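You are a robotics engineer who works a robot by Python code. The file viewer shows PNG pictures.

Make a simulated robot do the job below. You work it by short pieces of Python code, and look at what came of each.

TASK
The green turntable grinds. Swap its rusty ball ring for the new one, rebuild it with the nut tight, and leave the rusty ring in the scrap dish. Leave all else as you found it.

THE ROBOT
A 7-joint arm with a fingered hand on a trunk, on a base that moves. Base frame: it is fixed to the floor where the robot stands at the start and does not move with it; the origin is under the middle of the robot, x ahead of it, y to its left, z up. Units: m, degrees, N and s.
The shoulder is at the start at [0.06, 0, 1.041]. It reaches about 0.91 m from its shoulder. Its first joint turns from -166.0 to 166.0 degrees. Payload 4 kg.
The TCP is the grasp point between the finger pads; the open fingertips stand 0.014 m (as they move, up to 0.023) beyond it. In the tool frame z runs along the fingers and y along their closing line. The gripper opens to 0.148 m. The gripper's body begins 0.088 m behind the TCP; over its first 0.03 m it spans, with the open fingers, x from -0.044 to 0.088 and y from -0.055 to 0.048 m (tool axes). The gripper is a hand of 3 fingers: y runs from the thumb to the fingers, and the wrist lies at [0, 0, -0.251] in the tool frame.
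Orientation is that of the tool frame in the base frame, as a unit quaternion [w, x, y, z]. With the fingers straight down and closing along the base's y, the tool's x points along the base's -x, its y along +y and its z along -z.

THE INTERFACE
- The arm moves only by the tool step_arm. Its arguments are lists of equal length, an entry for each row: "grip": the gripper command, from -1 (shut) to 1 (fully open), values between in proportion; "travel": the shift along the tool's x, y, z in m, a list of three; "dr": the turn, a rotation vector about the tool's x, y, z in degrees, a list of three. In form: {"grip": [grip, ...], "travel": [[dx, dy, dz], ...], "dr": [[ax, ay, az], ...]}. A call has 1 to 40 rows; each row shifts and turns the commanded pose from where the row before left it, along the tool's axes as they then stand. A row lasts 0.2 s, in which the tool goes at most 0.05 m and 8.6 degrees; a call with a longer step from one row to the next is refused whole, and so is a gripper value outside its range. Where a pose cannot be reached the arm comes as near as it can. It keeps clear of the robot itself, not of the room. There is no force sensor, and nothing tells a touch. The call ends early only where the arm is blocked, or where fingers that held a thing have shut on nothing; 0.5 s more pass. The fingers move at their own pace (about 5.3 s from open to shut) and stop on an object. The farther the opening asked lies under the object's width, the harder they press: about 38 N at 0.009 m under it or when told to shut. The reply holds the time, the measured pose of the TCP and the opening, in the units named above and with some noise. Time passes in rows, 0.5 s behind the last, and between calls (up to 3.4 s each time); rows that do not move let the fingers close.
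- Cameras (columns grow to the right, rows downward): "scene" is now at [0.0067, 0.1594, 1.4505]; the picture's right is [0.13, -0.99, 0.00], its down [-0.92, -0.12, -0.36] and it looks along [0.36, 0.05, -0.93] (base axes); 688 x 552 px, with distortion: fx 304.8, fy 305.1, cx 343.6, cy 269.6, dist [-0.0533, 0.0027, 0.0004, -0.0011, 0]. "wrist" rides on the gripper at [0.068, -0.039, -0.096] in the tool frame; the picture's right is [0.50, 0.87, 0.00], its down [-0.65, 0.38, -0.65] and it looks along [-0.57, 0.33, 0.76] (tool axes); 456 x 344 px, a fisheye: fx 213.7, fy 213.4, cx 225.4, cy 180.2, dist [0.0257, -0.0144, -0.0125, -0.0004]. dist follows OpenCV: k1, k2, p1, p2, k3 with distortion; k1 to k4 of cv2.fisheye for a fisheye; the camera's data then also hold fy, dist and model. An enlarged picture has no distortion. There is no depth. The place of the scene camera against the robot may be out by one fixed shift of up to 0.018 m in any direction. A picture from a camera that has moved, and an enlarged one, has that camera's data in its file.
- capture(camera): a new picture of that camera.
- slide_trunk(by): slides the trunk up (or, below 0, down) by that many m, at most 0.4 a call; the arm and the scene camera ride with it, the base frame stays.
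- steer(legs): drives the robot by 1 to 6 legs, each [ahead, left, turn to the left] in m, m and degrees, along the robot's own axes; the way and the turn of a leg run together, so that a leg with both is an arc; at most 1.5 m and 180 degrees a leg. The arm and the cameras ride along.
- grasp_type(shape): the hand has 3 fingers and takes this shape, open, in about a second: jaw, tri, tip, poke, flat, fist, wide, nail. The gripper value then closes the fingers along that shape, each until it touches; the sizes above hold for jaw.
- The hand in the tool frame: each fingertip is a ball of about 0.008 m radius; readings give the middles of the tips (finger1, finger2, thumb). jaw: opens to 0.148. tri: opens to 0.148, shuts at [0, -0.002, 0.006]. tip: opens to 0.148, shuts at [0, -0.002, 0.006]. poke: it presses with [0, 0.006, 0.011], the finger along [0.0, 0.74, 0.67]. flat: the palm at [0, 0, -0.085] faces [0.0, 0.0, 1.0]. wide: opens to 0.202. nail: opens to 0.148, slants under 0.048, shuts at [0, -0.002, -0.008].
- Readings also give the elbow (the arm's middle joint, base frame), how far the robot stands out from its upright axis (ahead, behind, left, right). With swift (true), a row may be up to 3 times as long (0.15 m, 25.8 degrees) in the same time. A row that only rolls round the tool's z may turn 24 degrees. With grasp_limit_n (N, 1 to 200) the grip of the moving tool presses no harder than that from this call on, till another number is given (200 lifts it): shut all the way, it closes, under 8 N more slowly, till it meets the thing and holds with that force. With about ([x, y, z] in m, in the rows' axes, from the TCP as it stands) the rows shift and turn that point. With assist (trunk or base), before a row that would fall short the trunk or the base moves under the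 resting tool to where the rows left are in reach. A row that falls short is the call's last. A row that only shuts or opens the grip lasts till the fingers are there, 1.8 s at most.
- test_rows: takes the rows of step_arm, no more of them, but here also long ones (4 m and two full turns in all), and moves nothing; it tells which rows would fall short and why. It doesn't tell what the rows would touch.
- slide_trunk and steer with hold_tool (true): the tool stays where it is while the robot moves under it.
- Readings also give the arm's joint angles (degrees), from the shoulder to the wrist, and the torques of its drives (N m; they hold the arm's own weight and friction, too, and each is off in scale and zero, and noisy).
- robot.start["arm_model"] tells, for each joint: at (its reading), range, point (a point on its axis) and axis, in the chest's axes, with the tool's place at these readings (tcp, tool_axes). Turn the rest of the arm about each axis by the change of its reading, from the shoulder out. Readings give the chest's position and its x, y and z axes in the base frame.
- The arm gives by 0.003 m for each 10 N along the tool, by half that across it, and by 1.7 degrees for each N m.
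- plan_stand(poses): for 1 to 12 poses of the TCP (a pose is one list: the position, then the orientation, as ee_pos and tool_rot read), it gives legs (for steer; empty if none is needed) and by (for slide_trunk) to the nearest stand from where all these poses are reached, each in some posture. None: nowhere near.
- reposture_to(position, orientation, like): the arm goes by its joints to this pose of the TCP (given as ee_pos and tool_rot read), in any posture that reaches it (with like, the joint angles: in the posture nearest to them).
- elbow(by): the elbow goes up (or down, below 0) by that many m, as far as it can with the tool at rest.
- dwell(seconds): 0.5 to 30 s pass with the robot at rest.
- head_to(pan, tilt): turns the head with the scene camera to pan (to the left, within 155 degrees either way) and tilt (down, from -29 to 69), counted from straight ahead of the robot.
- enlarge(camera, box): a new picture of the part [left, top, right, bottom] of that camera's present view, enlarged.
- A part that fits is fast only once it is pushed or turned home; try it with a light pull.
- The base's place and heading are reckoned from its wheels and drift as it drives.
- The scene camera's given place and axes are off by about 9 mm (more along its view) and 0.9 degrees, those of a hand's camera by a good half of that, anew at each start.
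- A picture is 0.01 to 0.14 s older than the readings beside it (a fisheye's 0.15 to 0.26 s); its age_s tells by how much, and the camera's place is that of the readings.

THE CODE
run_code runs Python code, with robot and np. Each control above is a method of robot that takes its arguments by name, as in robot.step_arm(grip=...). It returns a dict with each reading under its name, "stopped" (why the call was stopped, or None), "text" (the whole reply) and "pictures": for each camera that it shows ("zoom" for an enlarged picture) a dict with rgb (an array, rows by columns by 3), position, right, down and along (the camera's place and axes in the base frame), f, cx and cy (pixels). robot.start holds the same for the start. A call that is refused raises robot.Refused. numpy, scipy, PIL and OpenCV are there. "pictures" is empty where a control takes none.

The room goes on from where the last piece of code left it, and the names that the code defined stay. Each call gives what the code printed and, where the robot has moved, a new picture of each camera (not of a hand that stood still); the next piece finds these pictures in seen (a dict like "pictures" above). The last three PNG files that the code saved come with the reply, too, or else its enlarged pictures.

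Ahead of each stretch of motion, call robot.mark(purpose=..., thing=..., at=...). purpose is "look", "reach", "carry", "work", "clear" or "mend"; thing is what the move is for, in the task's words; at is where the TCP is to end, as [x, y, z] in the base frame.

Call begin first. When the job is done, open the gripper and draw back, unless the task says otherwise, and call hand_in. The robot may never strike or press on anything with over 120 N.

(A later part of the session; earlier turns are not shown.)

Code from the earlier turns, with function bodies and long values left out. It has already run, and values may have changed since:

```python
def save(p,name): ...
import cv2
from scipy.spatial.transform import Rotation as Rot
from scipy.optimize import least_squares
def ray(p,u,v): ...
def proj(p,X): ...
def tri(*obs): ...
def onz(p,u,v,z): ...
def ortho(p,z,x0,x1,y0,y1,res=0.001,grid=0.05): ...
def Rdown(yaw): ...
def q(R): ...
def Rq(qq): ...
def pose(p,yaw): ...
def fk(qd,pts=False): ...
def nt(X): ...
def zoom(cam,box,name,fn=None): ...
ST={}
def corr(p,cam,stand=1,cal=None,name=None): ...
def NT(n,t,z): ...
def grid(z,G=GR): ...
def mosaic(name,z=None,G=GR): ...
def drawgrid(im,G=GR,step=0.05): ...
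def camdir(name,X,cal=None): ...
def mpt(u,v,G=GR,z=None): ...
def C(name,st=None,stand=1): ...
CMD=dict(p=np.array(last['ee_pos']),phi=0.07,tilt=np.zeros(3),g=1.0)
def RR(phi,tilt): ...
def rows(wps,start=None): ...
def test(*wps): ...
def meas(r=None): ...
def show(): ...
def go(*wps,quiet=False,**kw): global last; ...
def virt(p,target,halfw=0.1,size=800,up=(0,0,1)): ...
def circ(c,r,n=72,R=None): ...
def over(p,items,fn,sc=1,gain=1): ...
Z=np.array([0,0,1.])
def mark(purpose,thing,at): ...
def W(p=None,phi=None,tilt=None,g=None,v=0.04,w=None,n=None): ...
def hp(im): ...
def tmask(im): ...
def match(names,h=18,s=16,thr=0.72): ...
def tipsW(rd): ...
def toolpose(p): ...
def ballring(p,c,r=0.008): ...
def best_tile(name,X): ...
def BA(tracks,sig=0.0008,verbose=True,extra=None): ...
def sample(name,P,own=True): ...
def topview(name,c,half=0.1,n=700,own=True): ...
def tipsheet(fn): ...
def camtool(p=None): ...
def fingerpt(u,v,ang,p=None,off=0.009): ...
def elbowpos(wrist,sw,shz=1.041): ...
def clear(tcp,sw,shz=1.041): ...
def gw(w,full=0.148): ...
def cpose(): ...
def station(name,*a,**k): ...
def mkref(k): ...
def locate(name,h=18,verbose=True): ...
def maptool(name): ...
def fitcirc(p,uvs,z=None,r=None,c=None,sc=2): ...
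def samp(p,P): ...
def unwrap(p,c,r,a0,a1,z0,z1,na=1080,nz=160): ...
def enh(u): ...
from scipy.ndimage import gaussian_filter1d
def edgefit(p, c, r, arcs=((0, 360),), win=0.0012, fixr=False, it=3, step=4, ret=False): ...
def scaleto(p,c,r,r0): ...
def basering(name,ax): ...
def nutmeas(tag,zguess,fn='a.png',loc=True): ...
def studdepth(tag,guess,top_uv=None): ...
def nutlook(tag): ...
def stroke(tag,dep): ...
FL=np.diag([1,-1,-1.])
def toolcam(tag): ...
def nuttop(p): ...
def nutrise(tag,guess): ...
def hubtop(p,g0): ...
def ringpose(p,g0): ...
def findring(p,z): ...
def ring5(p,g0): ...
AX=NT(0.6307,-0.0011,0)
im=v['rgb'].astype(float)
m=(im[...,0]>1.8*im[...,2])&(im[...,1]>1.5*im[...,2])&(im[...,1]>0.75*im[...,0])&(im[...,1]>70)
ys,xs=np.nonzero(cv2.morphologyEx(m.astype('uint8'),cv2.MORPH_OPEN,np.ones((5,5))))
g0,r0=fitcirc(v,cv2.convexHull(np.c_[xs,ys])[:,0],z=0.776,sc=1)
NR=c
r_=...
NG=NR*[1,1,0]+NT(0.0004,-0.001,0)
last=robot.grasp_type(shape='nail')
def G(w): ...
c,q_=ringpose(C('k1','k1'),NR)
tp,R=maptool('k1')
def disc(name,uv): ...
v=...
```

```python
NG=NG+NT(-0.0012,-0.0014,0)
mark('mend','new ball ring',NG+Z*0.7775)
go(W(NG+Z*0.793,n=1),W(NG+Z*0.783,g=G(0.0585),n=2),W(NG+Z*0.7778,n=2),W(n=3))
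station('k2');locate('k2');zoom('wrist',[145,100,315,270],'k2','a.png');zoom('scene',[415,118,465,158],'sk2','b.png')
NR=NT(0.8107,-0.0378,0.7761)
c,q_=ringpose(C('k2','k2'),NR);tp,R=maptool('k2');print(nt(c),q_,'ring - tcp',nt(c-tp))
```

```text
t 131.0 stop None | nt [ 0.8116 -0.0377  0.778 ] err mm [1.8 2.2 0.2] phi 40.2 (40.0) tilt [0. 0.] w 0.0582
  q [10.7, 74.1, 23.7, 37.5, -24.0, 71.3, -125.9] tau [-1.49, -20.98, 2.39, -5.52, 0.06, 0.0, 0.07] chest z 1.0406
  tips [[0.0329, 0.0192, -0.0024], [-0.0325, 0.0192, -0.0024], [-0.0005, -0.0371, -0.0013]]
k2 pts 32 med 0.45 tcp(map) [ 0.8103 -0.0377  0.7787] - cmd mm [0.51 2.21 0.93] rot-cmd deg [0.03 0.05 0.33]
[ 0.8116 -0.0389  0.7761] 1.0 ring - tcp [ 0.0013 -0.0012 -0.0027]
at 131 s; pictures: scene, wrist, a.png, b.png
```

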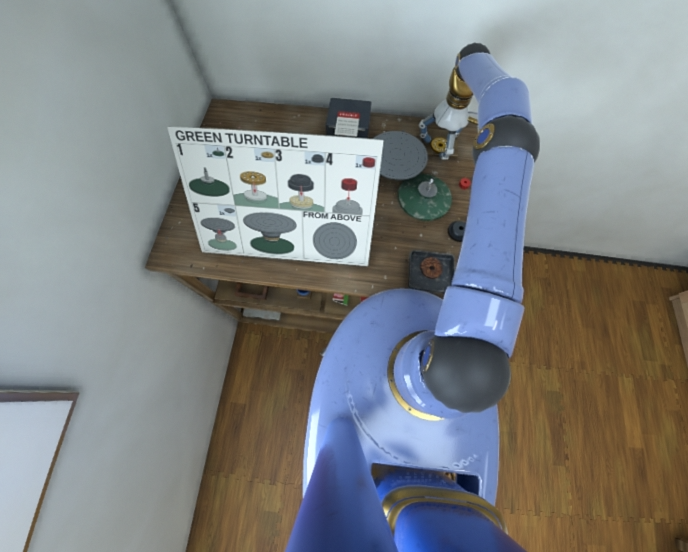

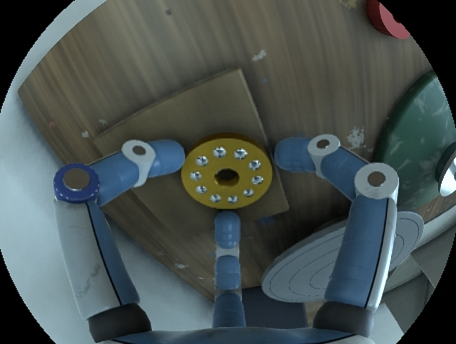

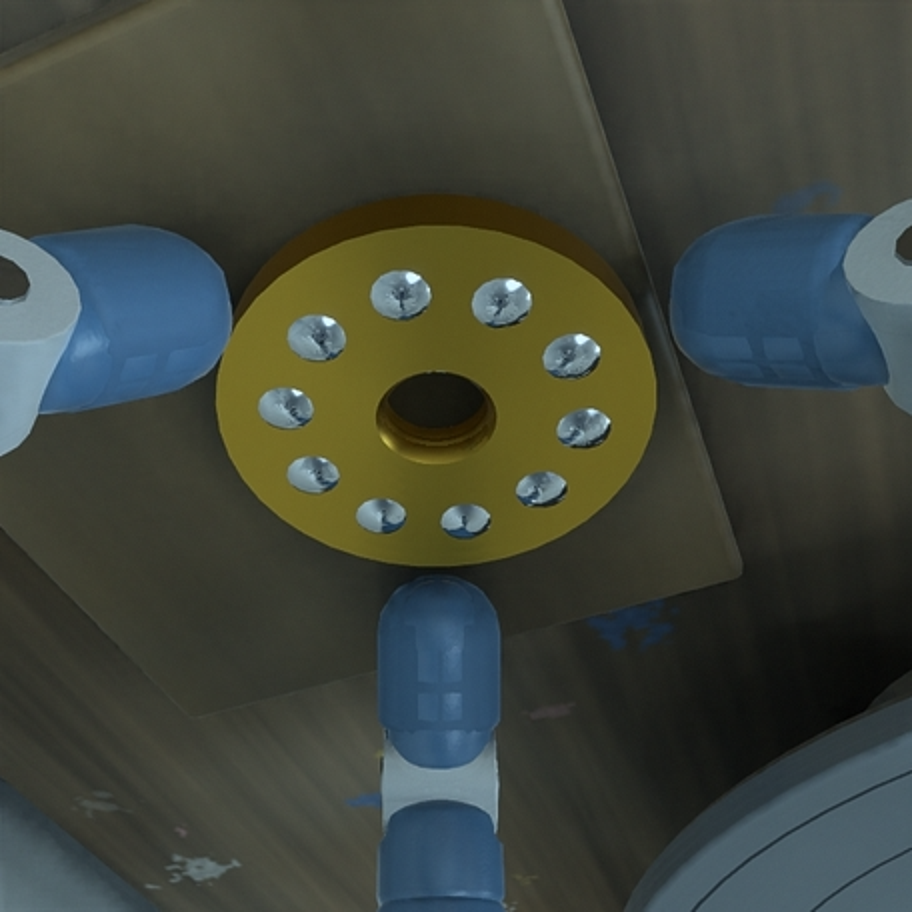

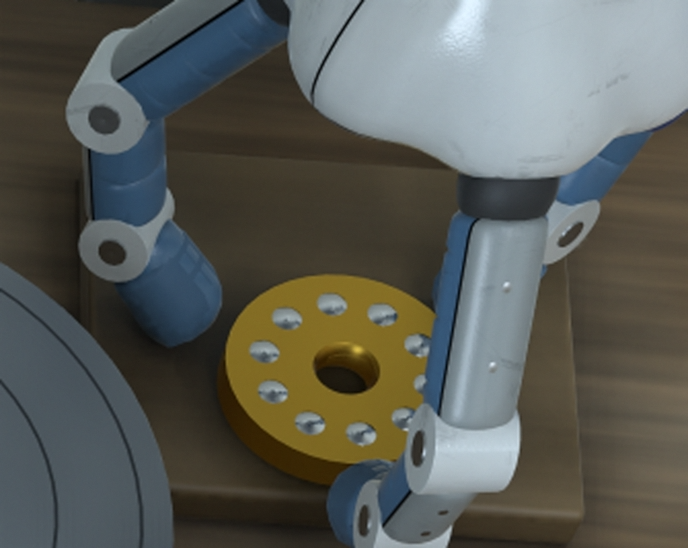

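```python
NG=NG+NT(0.0008,-0.0006,0)
go(W(NG+Z*0.775,n=1),W(NG+Z*0.772,g=G(0.052),n=1),W(NG+Z*0.7702,g=G(0.036),n=1),W(n=3),grasp_limit_n=10)
station('k3');locate('k3');zoom('wrist',[160,115,295,250],'k3','a.png');zoom('scene',[415,118,465,158],'sk3','b.png')
c,q_=ringpose(C('k3','k3'),c);tp,R=maptool('k3');print(nt(c),q_,'ring - tcp',nt(c-tp),'tips over ring top mm',[round((tp+R.apply(t_))[2]*1e3-c[2]*1e3,1) for t_ in last['fingertips']])
```

```text
t 132.3 stop None | nt [ 0.8126 -0.0406  0.7727] err mm [ 2.  -0.1  2.5] phi 40.1 (40.0) tilt [-0.2  -0.17] w 0.0531
  q [10.6, 75.0, 23.6, 36.6, -24.1, 71.2, -126.1] tau [-1.92, -16.89, 2.48, -4.71, 0.17, -0.67, -0.03] chest z 1.0393
  tips [[0.0301, 0.0166, -0.004], [-0.0265, 0.0144, -0.0048], [0.0005, -0.0321, -0.0054]]
k3 pts 31 med 0.55 tcp(map) [ 0.8111 -0.0393  0.774 ] - cmd mm [0.44 1.2  3.83] rot-cmd deg [-0.23 -0.27  0.18]
[ 0.8109 -0.0397  0.7758] 0.828125 ring - tcp [-0.0002 -0.0004  0.0018] tips over ring top mm [np.float64(2.1), np.float64(3.0), np.float64(3.8)]
at 132 s; pictures: scene, wrist, a.png, b.png
```

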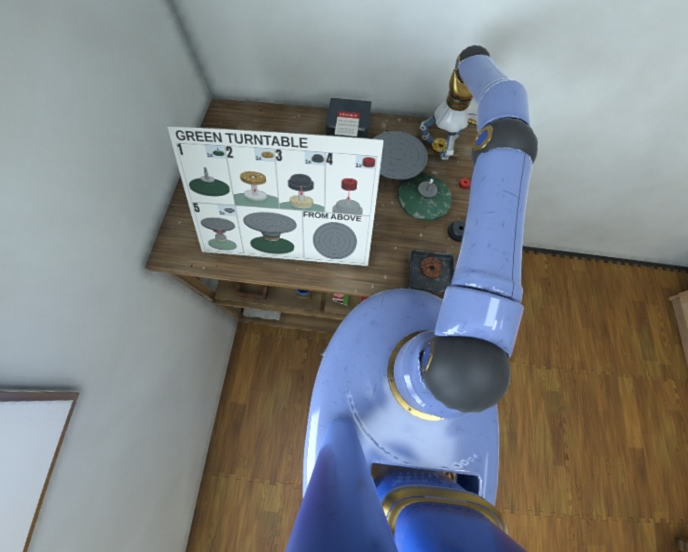

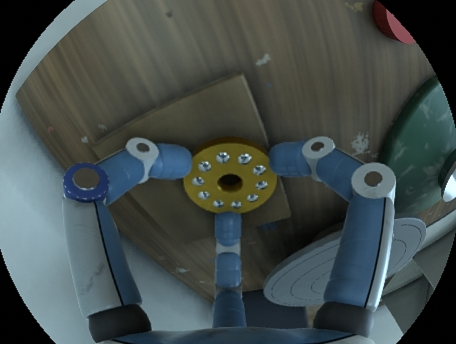

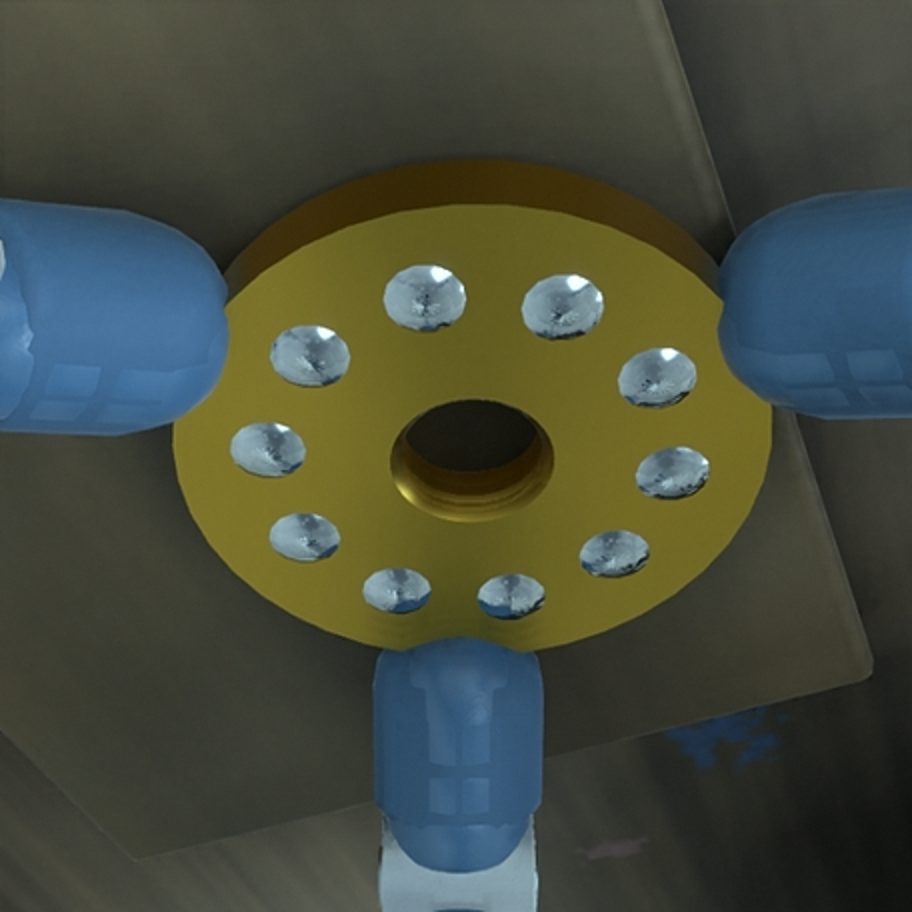

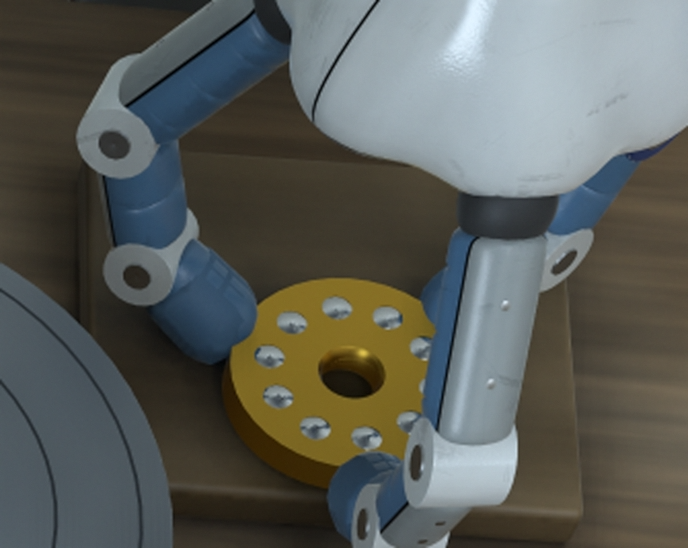

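```python
a3=ring5(toolcam('k3'),FL@R.inv().apply(c-tp));print(a3)
mark('carry','new ball ring',AX+Z*0.805)
go(W(NG+Z*0.775,n=2),W(NG+Z*0.783,n=2),W(n=3))
zoom('wrist',[160,115,295,250],'k4','a.png');zoom('scene',[415,118,465,158],'sk4','b.png')
a4=ring5(toolcam('k4'),a3[0]);print(a4)
```

```text
(array([0.0008, 0.0002, 0.0022]), array([-0.2046, -0.5012]), np.float64(0.007458860423502454), 1.0)
t 133.8 stop None | nt [ 0.8107 -0.0404  0.7835] err mm [0.1 0.1 0.5] phi 40.2 (40.0) tilt [ 0.14 -0.08] w 0.0532
  q [10.7, 73.8, 23.7, 37.2, -23.9, 71.9, -126.1] tau [-1.59, -21.23, 2.65, -6.07, 0.07, 0.01, 0.05] chest z 1.0416
  tips [[0.0276, 0.0167, -0.0045], [-0.0274, 0.0146, -0.0041], [0.0001, -0.0318, -0.0044]]
(array([-0.    ,  0.0007,  0.0017]), array([-1.5673, -0.6921]), np.float64(0.007453315853235875), 0.625)
at 134 s; pictures: scene, wrist, a.png, b.png
```

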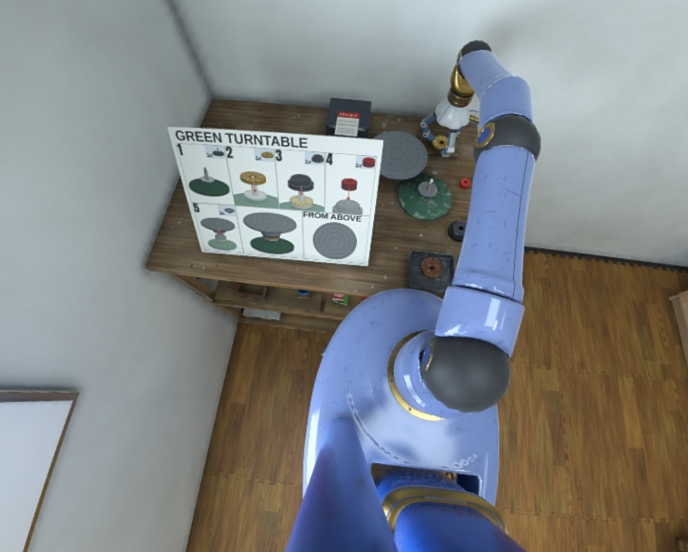

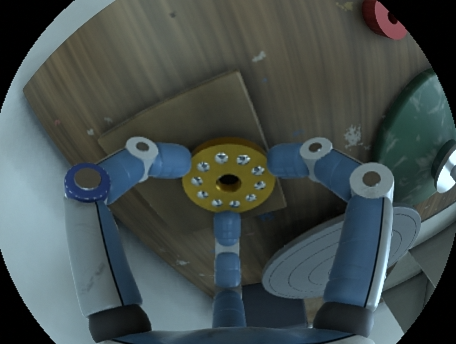

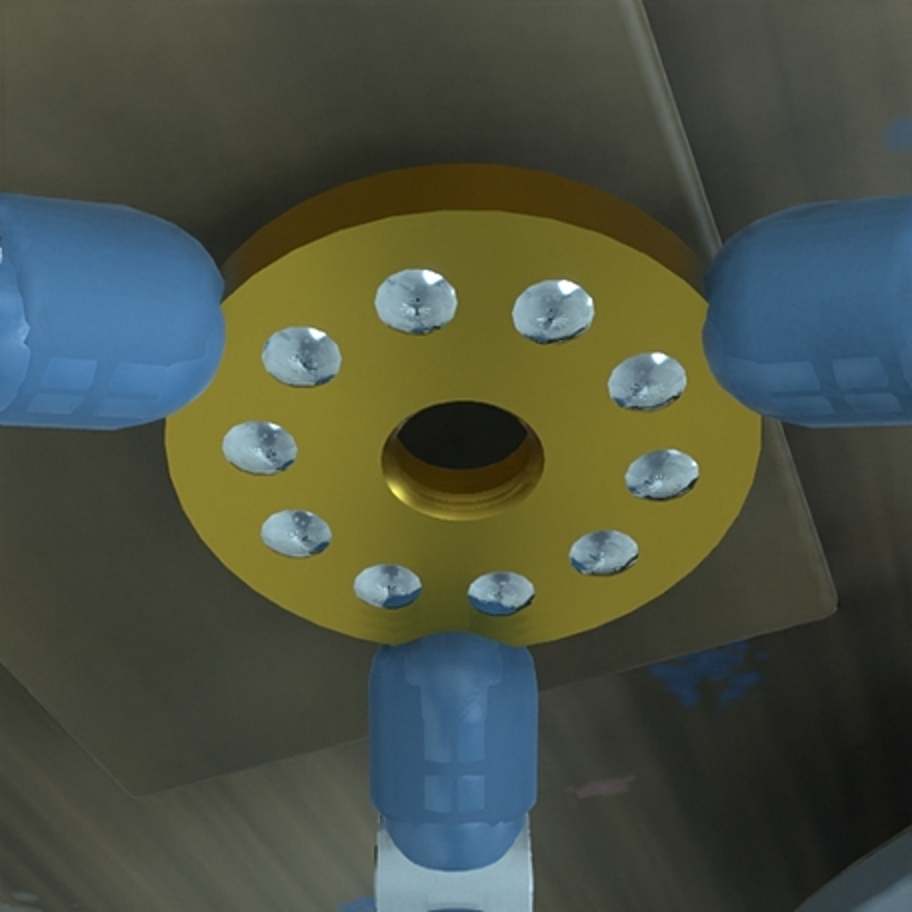

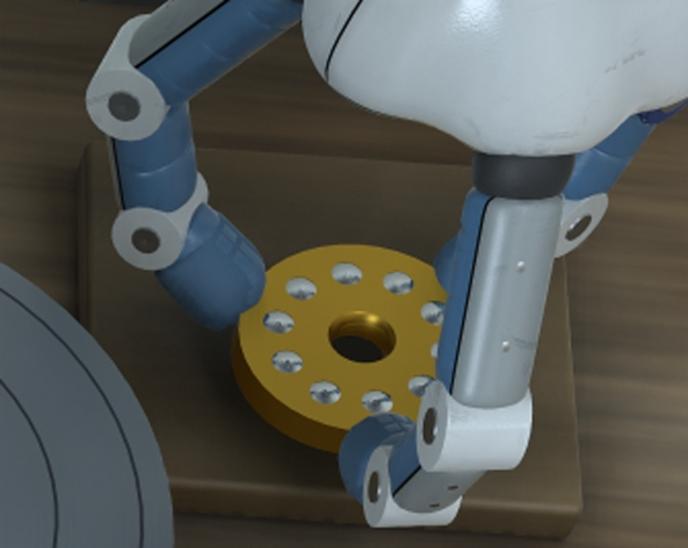

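```python
def ring5i(p,g0,tl=(0,0),Rr=0.027,Rh=0.007455,arcs=((-35,35),(100,160),(200,260)),harcs=((-130,130),)):
    x=np.r_[g0,np.radians(tl)];o=p['position']
    for win in (0.001,0.0006,0.0004):
        n=np.array([x[3],x[4],1]);Rn=Rot.align_vectors([n/np.linalg.norm(n)],[[0,0,1]])[0];d=o-x[:3];a0=np.arctan2(d[1],d[0]);PP=[]
        for r,ar,st_,w_ in((Rr,arcs,3,win),(Rh,harcs,6,min(win,0.0006))):
            A=a0+np.radians(np.concatenate([np.arange(a,b,st_) for a,b in ar]));E=Rn.apply(np.stack([np.cos(A),np.sin(A),0*A],1));s=np.linspace(-w_,w_,61)
            g=np.linalg.norm(gaussian_filter1d(samp(p,x[:3]+E[:,None]*(r+s)[None,:,None]),3,axis=1,order=1),axis=2);j=g[:,3:-3].argmax(1)+3
            PP.append((x[:3]+E*(r+s[j])[:,None]-o,r))
        def res(x):
            n=np.array([x[3],x[4],1]);return np.concatenate([(np.linalg.norm(o+d*((x[:3]-o)@n/(d@n))[:,None]-x[:3],axis=1)-r)/(win/6) for d,r in PP])
        s=least_squares(res,x,loss='cauchy',x_scale=0.001);x=s.x
    return x[:3],np.degrees(x[3:]),round(float(np.mean(np.abs(s.fun)<2)),2)
a4=ring5i(toolcam('k4'),a4[0],a4[1]);print(a4[0]*1e3,a4[1:])
go(W(NG+Z*0.789,n=3),W(n=2))
zoom('wrist',[160,115,295,250],'k5','a.png')
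a5=ring5i(toolcam('k5'),a4[0],a4[1]);print(a5[0]*1e3,a5[1:])
```

```text
[-0.0554  0.6536  1.6883] (array([-1.5432, -0.6422]), 0.98)
t 134.9 stop None | nt [ 0.8123 -0.0397  0.7893] err mm [1.7 0.8 0.3] phi 40.2 (40.0) tilt [ 0.14 -0.08] w 0.0533
  q [10.7, 73.4, 23.7, 37.0, -23.8, 72.4, -126.2] tau [-1.55, -21.09, 2.52, -5.99, 0.05, -0.02, 0.08] chest z 1.0416
  tips [[0.0276, 0.0167, -0.0045], [-0.0274, 0.0146, -0.0041], [0.0001, -0.0318, -0.0044]]
[0.0873 0.6043 1.6636] (array([-1.3868, -0.6707]), 0.98)
at 135 s; pictures: scene, wrist, a.png
```

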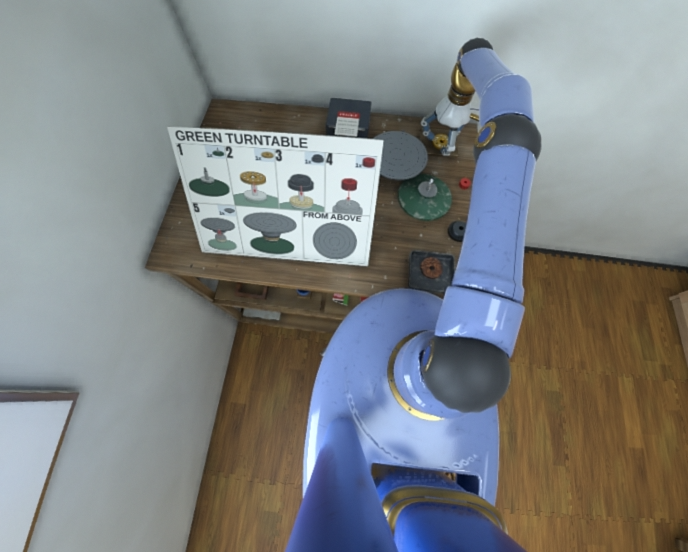

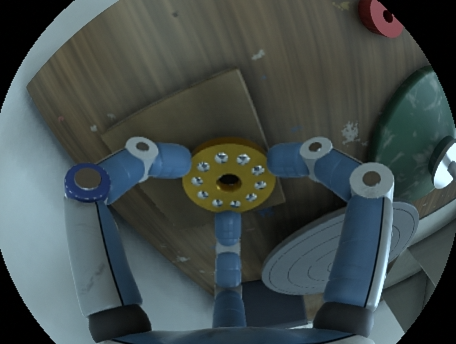

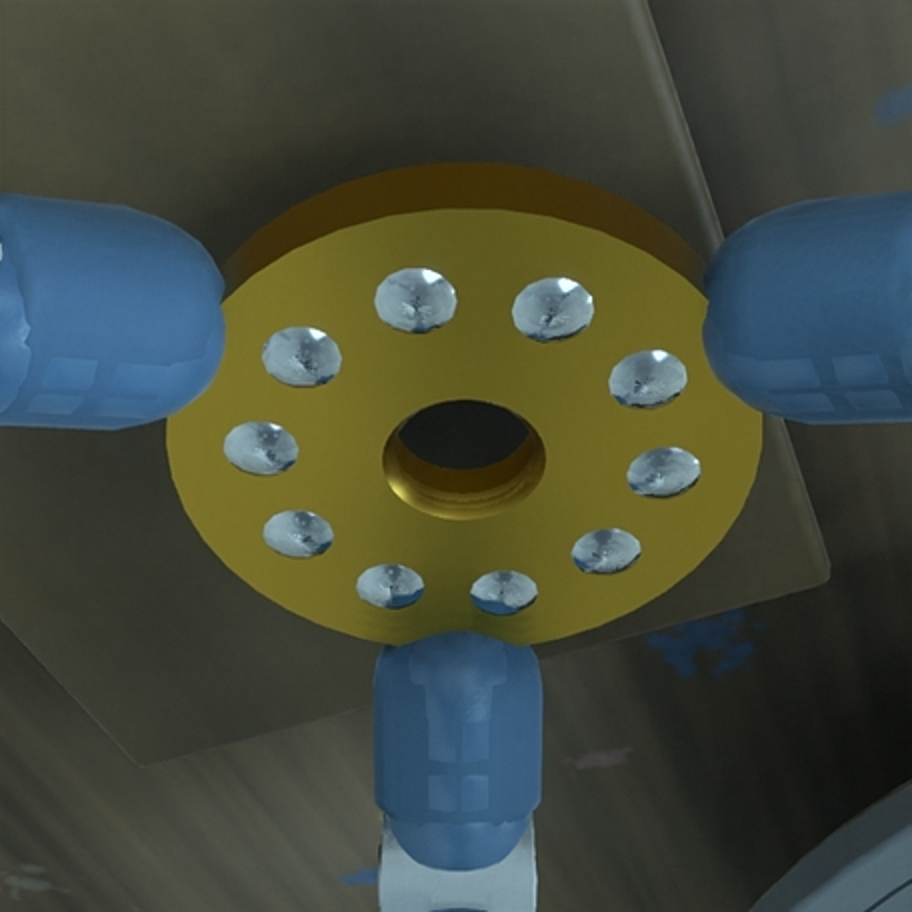

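```python
AX=NT(0.6306,-0.0007,0)
off=RR(71,np.zeros(3)).apply(FL@a5[0])*[1,1,0]
RB=AX-off
mark('carry','new ball ring',RB+Z*0.8045)
go(W(NG+NT(-0.002,0,0.80),n=1),W(NG+NT(-0.008,0,0.82),n=2),W(NT(0.775,-0.04,0.838),phi=46,v=0.02),W(NT(0.705,-0.025,0.86),phi=60,v=0.022),W(RB+NT(0.014,-0.004,0.861),phi=70,v=0.022),W(RB+Z*0.858,phi=71,n=2),W(RB+Z*0.852,n=2),W(n=3))
station('i2');locate('i2');zoom('wrist',[160,115,295,250],'i2','a.png');zoom('scene',[405,155,460,199],'si2','b.png')
a6=ring5i(toolcam('i2'),a5[0],a5[1]);print(a6[0]*1e3,a6[1:]);tp,R=maptool('i2');rc=tp+R.apply(FL@a6[0]);print('ring - axis',nt(rc-AX))
```

```text
t 138.8 stop None | nt [0.6312 0.0015 0.8511] err mm [ 1.2  1.9 -0.9] phi 70.8 (71.0) tilt [-0.11  0.2 ] w 0.0532
  q [24.9, 37.3, 33.3, 101.9, -26.1, 49.0, -140.3] tau [-1.42, -14.47, 3.52, -4.96, 0.07, 0.0, 0.06] chest z 1.0416
  tips [[0.0276, 0.0167, -0.0045], [-0.0274, 0.0146, -0.0041], [0.0002, -0.0318, -0.0052]]
i2 pts 113 med 0.2 tcp(map) [0.6302 0.0001 0.8512] - cmd mm [ 0.14  0.51 -0.77] rot-cmd deg [0.   0.21 0.04]
[0.1187 0.3839 1.905 ] (array([-1.3871, -1.9262]), 0.93)
ring - axis [-0.0001  0.0006  0.8531]
at 139 s; pictures: scene, wrist, a.png, b.png
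```

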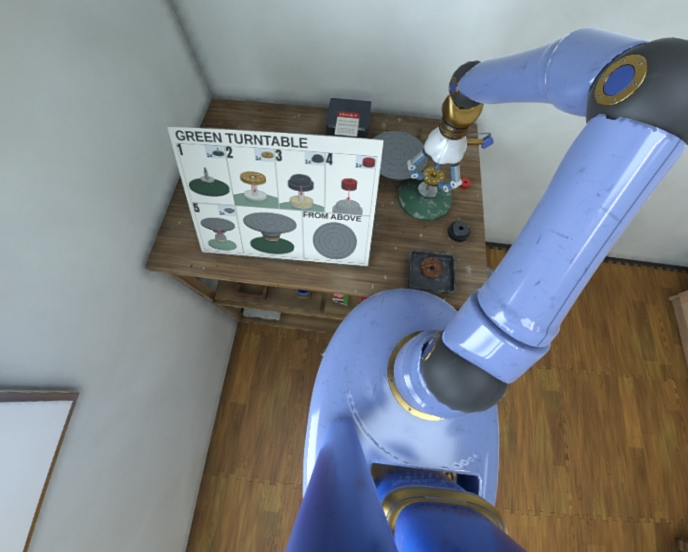

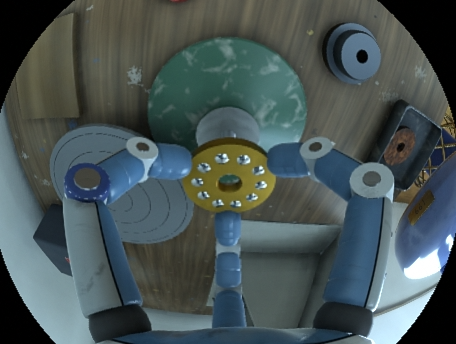

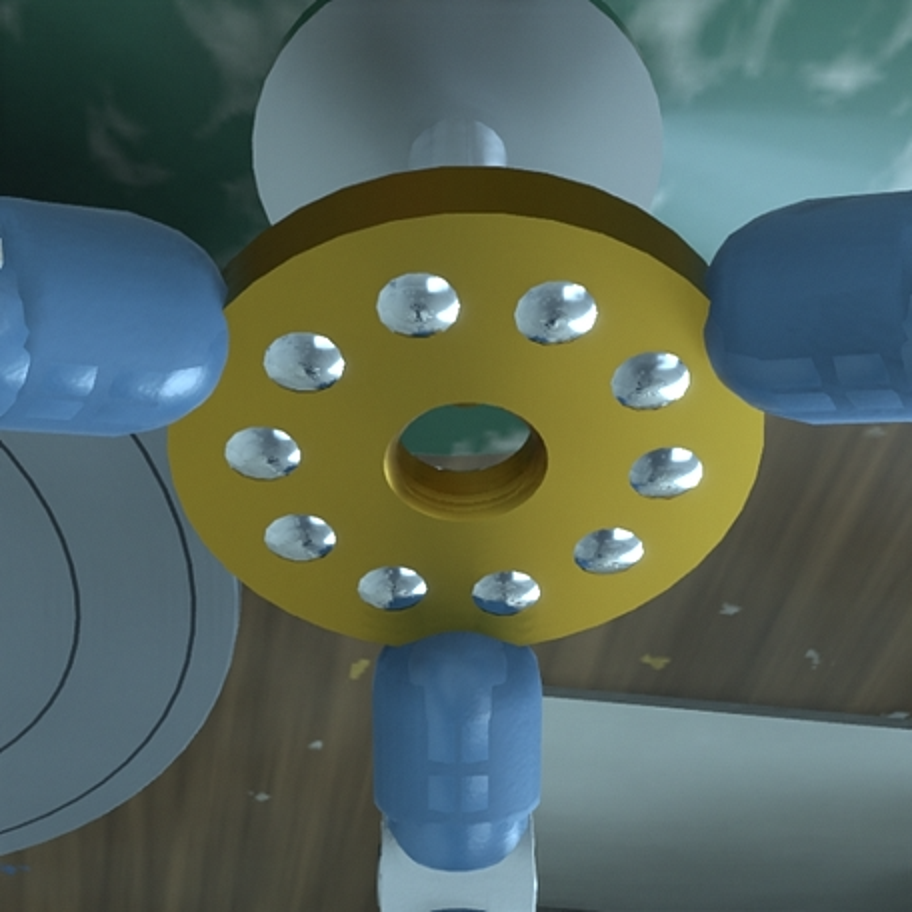

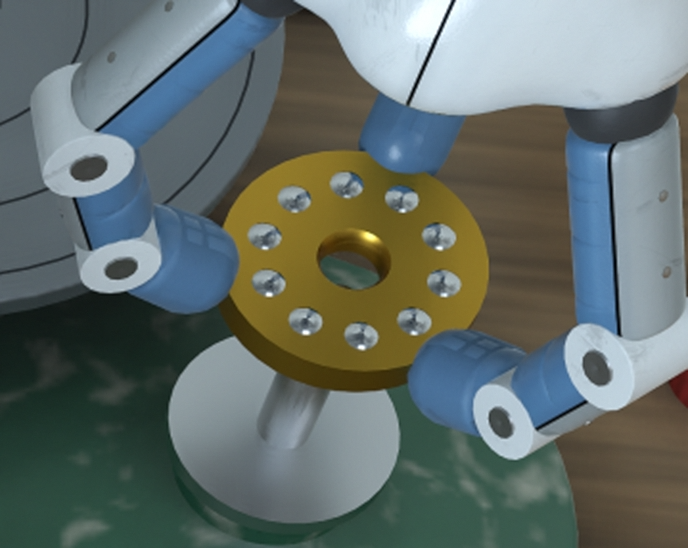

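```python
RB=RB+NT(0.0001,-0.0006,0)
go(W(RB+Z*0.848,n=1),W(RB+Z*0.838,n=2),W(RB+Z*0.826,n=4),W(n=2))
zoom('wrist',[160,115,295,250],'i3','a.png');zoom('scene',[405,155,460,199],'si3','b.png')
a7=ring5i(toolcam('i3'),a6[0],a6[1]);print(a7[0]*1e3,a7[1:])
```

```text
t 140.7 stop None | nt [ 0.6304 -0.0003  0.8246] err mm [ 0.3  0.7 -1.4] phi 70.8 (71.0) tilt [-0.11  0.2 ] w 0.0532
  q [23.9, 39.9, 31.7, 102.5, -28.0, 45.9, -139.1] tau [-1.36, -15.17, 3.34, -4.79, -0.05, -0.13, 0.07] chest z 1.0416
  tips [[0.0276, 0.0167, -0.0045], [-0.0274, 0.0146, -0.0041], [0.0002, -0.0318, -0.0052]]
[0.0299 0.2986 1.8628] (array([-1.3446, -1.9861]), 0.97)
at 141 s; pictures: scene, wrist, a.png, b.png
```

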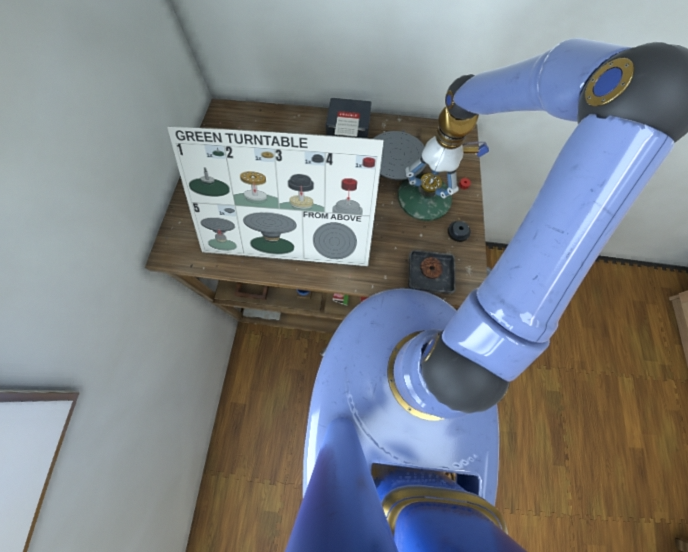

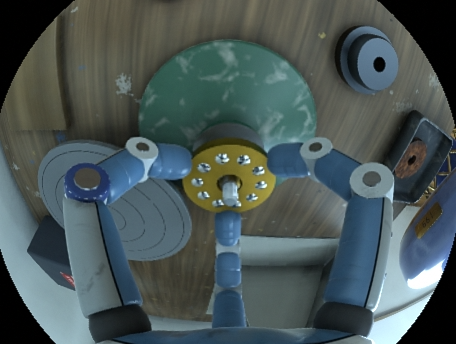

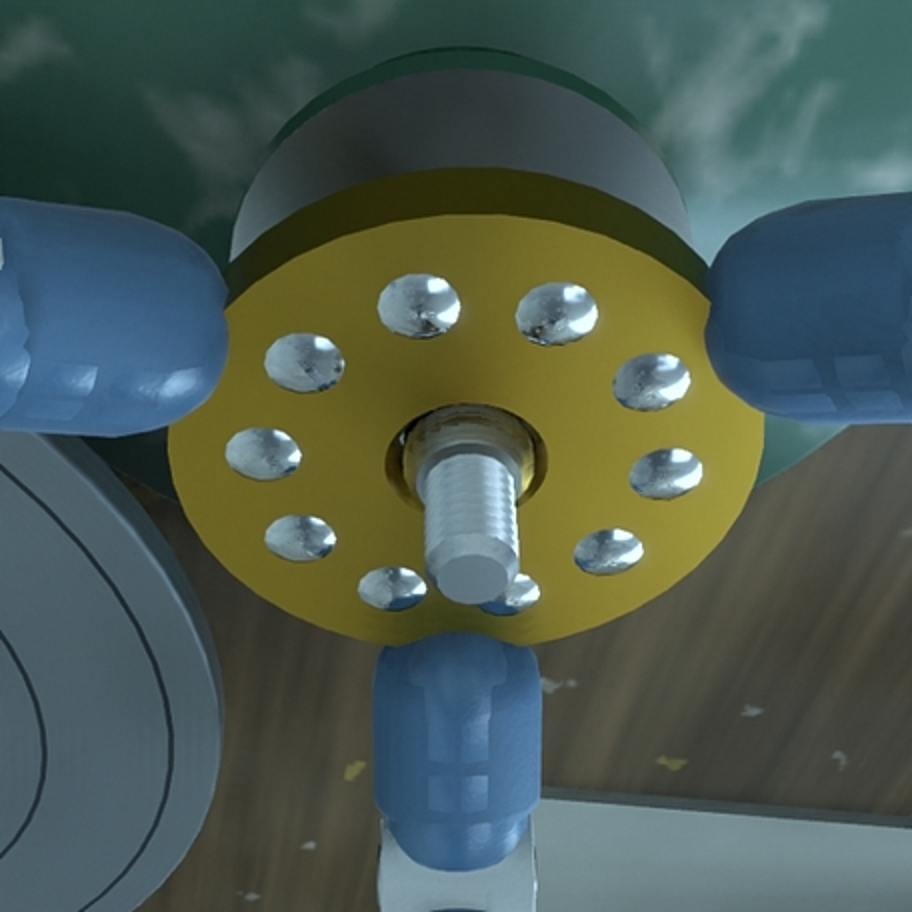

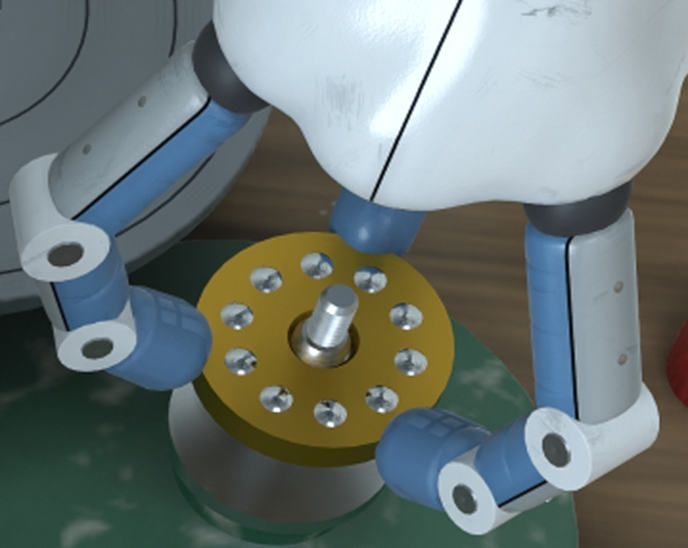

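```python
go(W(RB+Z*0.808,v=0.006),W(RB+Z*0.8035,n=2),W(n=1))
mark('clear','new ball ring',RB+Z*0.868)
go(W(RB+Z*0.806,g=G(0.061),n=1),W(RB+Z*0.81,g=G(0.07),n=1),W(RB+Z*0.83,g=G(0.08),n=2),W(RB+Z*0.868,g=G(0.09),n=2),W(n=2))
station('i4');locate('i4');zoom('wrist',[175,85,285,195],'i4','a.png');zoom('scene',[405,160,460,204],'si4','b.png')
c,tl,q_=ring5i(C('i4','i4'),AX+Z*0.806,arcs=((0,160),(200,360)),harcs=((-90,90),));print(nt(c),tl,q_)
```

```text
t 142.1 stop None | nt [ 0.6311 -0.0009  0.8034] err mm [ 1.   0.1 -0.1] phi 70.8 (71.0) tilt [0.04 0.16] w 0.0532
  q [22.8, 42.3, 30.3, 102.7, -29.6, 43.3, -137.9] tau [-1.01, -14.34, 2.94, -4.68, -0.22, -0.25, 0.04] chest z 1.0417
  tips [[0.0276, 0.0167, -0.0045], [-0.0272, 0.0149, -0.0048], [0.0002, -0.0318, -0.0052]]
t 143.8 stop None | nt [0.6325 0.0005 0.8676] err mm [ 2.3  1.5 -0.4] phi 71.1 (71.0) tilt [0. 0.] w 0.0885
  q [25.8, 35.6, 34.5, 101.4, -25.1, 50.9, -141.1] tau [-1.81, -12.77, 3.28, -5.12, 0.09, 0.06, 0.06] chest z 1.0416
  tips [[0.0448, 0.0257, 0.0059], [-0.045, 0.0263, 0.006], [0.0003, -0.0523, 0.0056]]
i4 pts 143 med 0.21 tcp(map) [ 0.6307 -0.0002  0.8685] - cmd mm [0.56 0.82 0.45] rot-cmd deg [-0.08 -0.02  0.06]
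[ 0.631  -0.0009  0.806 ] [ 0.0487 -0.1016] 0.99
at 144 s; pictures: scene, wrist, a.png, b.png
```

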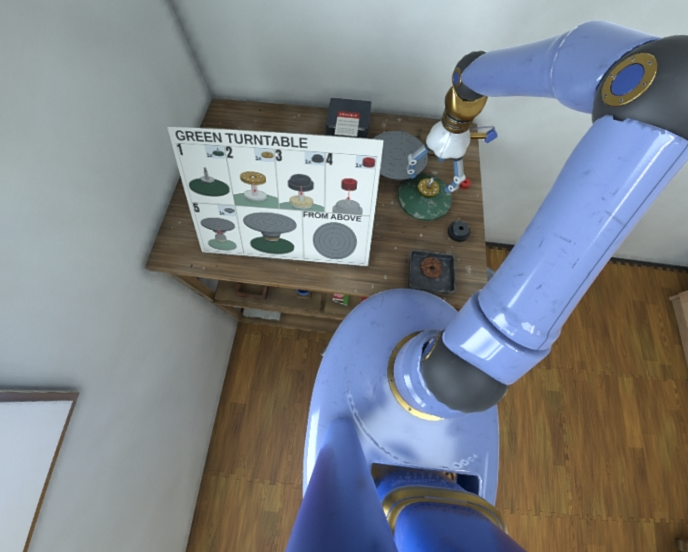

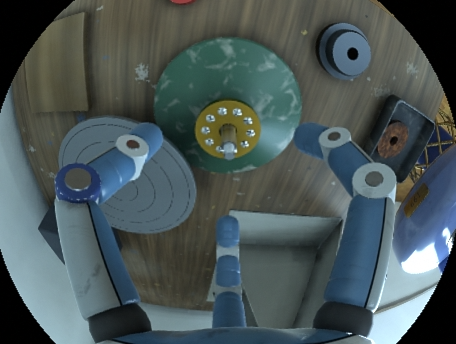

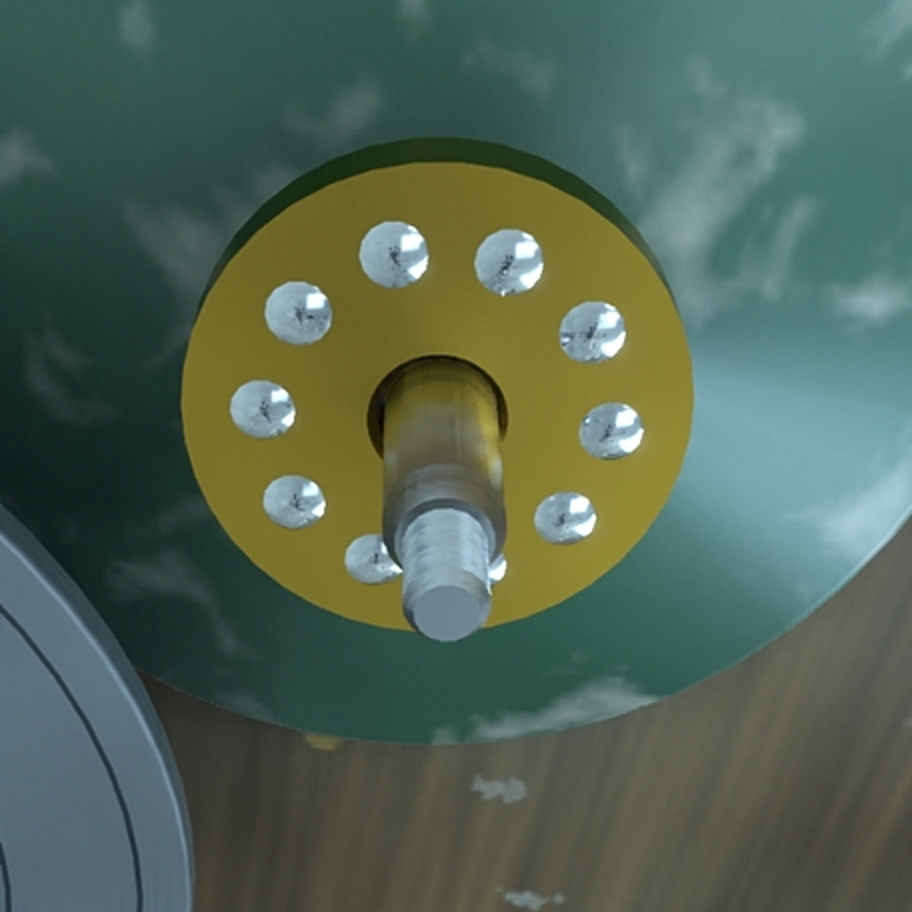

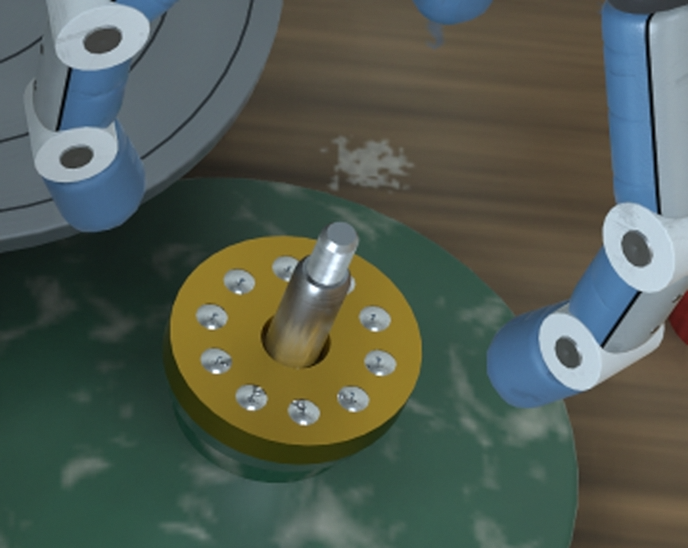

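```python
v=topview('i4',NT(0.536,-0.094,0.7801),0.04,500);c,r_,q_=edgefit(v,NT(0.536,-0.094,0.7801),0.0063);print('hub',nt(c),r_,q_)
HG=c*[1,1,0]+NT(-0.0003,-0.0003,0)
mark('reach','hub',HG+Z*0.7748)
last=robot.grasp_type(shape='jaw');CMD['g']=1.0
go(W(RB*0.75+HG*0.25+Z*0.872,g=G(0.125),n=2),W(RB*0.15+HG*0.85+Z*0.862,g=G(0.078),n=5),W(HG+Z*0.83,g=G(0.072),n=4),W(HG+Z*0.795,n=3),W(HG+Z*0.78,n=2),W(HG+Z*0.7750,n=2),W(n=2))
station('h4');locate('h4');zoom('wrist',[150,100,305,255],'h4','a.png');tp,R=maptool('h4');c,q1,q2=hubtop(C('h4','h4'),c);print(nt(c),q1,q2,'hub - tcp',nt(c-tp))
```

```text
hub [ 0.5363 -0.0945  0.7801] 0.006300454572910735 0.9222222222222223
t 148.8 stop None | nt [ 0.5379 -0.0927  0.7754] err mm [1.8 2.1 0.4] phi 71.1 (71.0) tilt [0.1  0.06] w 0.072
  q [36.7, 36.3, 26.7, 121.5, -32.8, 29.4, -146.2] tau [-1.32, -12.13, 2.7, -3.16, 0.06, 0.0, 0.05] chest z 1.0417
  tips [[0.0376, 0.0213, 0.0061], [-0.0372, 0.0214, 0.0061], [-0.0005, -0.0434, 0.0057]]
h4 pts 50 med 0.19 tcp(map) [ 0.5374 -0.0941  0.7755] - cmd mm [1.41 0.69 0.46] rot-cmd deg [0.01 0.17 0.1 ]
[ 0.5367 -0.0948  0.7804] 1.0 0.9444444444444444 hub - tcp [-0.0008 -0.0008  0.0049]
at 149 s; pictures: scene, wrist, a.png
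```

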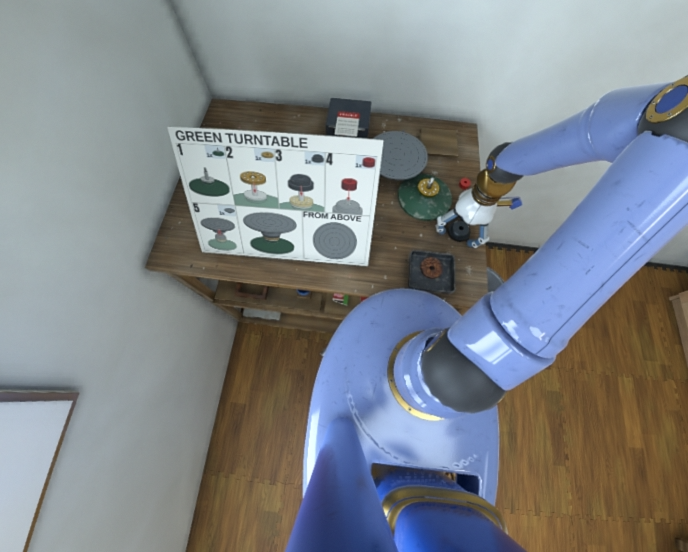

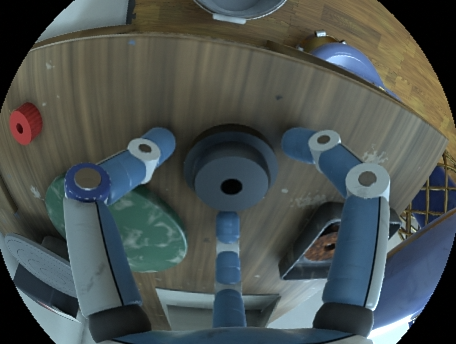

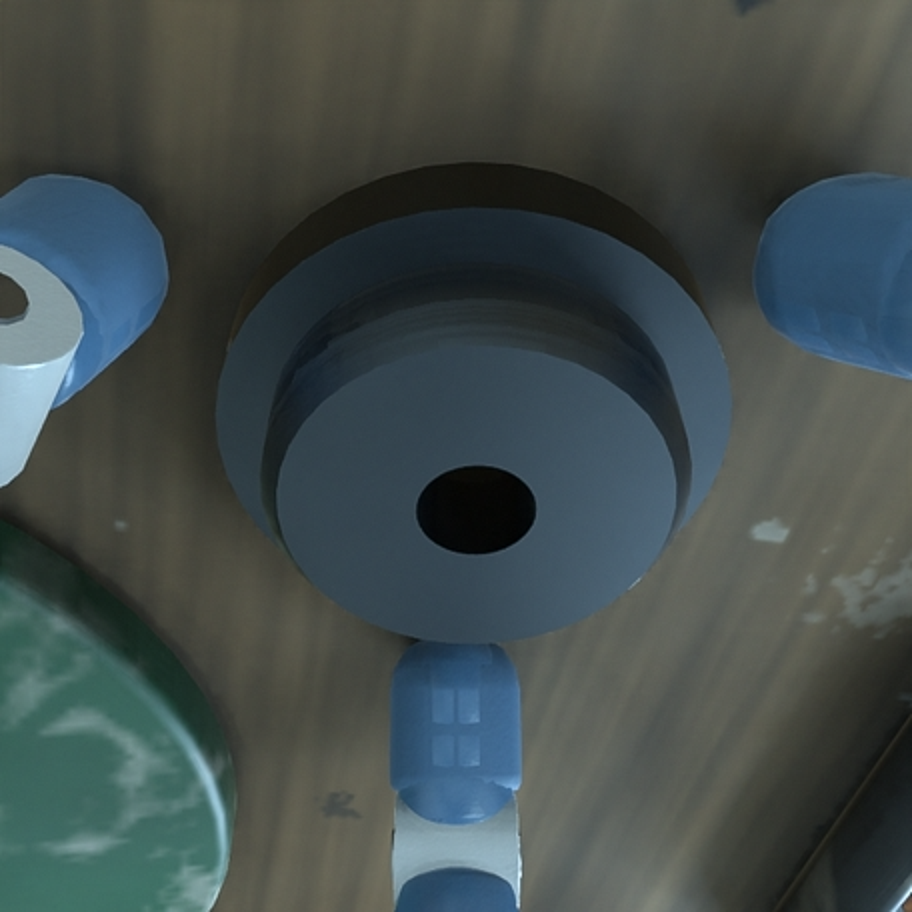

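```python
def hub5(tag,g0,tl=(0,0)):
    p=toolcam(tag);c,q1,q2=hubtop(p,np.array(g0));return ring5i(p,c,tl,Rr=0.0209,Rh=0.0063,arcs=((0,360),),harcs=((0,360),))
HG=HG+NT(-0.0007,-0.0007,0)
go(W(HG+Z*0.7745,g=G(0.066),n=1),W(g=G(0.044),n=1),W(n=1),grasp_limit_n=14,quiet=True)
mark('carry','hub',AX+Z*0.8235)
go(W(HG+Z*0.779,n=1),W(HG+Z*0.79,n=1))
zoom('wrist',[150,100,305,255],'h5');b5=hub5('h5',[0,0,0.0053]);print(b5[0]*1e3,b5[1:])
if abs(b5[0][2]-0.0053)<0.0015 and b5[2]>0.7:
    HB=AX-RR(71,np.zeros(3)).apply(FL@b5[0])*[1,1,0]+NT(0,-0.0006,0)
    go(W(HG+Z*0.825,v=0.02),W(HG*0.75+HB*0.25+Z*0.86,n=2),W(HG*0.45+HB*0.55+Z*0.872,n=2),W(HG*0.1+HB*0.9+Z*0.872,n=2),W(HB+Z*0.869,n=2),W(HB+Z*0.863,n=2),W(n=3))
    station('h6');locate('h6');zoom('wrist',[150,100,305,255],'h6','a.png');zoom('scene',[405,150,465,198],'sh6','b.png')
    b6=hub5('h6',b5[0],b5[1]);print(b6[0]*1e3,b6[1:]);tp,R=maptool('h6');print('hub top - axis',nt(tp+R.apply(FL@b6[0])-AX),'axis tilt',np.degrees(nt(R.apply(FL@np.r_[np.radians(b6[1]),1]))[:2]))
```

```text
t 150.8 stop None | nt [ 0.5375 -0.0938  0.7888] err mm [ 2.2  1.6 -1.2] phi 71.1 (71.0) tilt [-0.06  0.1 ] w 0.0547
  q [38.3, 34.2, 28.6, 121.7, -31.3, 31.3, -147.6] tau [-1.54, -11.83, 2.8, -3.92, 0.07, 0.05, 0.02] chest z 1.0416
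  tips [[0.0294, 0.0169, 0.0052], [-0.03, 0.0157, 0.0044], [0.0003, -0.0343, 0.0046]]
[-0.6453  1.0498  5.5092] (array([-0.0488,  0.4236]), 0.93)
t 153.8 stop None | nt [ 0.6311 -0.0003  0.8628] err mm [ 1.7  1.3 -0.2] phi 71.1 (71.0) tilt [0.1  0.06] w 0.0542
  q [26.3, 36.1, 34.9, 101.6, -25.9, 50.6, -140.7] tau [-1.63, -14.07, 3.49, -5.06, 0.06, 0.01, 0.06] chest z 1.0416
  tips [[0.0294, 0.0169, 0.0052], [-0.0278, 0.0176, 0.0053], [0.0003, -0.0343, 0.0046]]
h6 pts 105 med 0.15 tcp(map) [ 0.6303 -0.0021  0.8641] - cmd mm [ 0.88 -0.49  1.08] rot-cmd deg [-0.01  0.08  0.03]
[-0.5223  0.7977  5.3201] (array([-0.096 ,  0.0744]), 0.92)
hub top - axis [ 0.0006 -0.0011  0.8694] axis tilt [0.1783 0.0807]
at 154 s; pictures: scene, wrist, a.png, b.png
```

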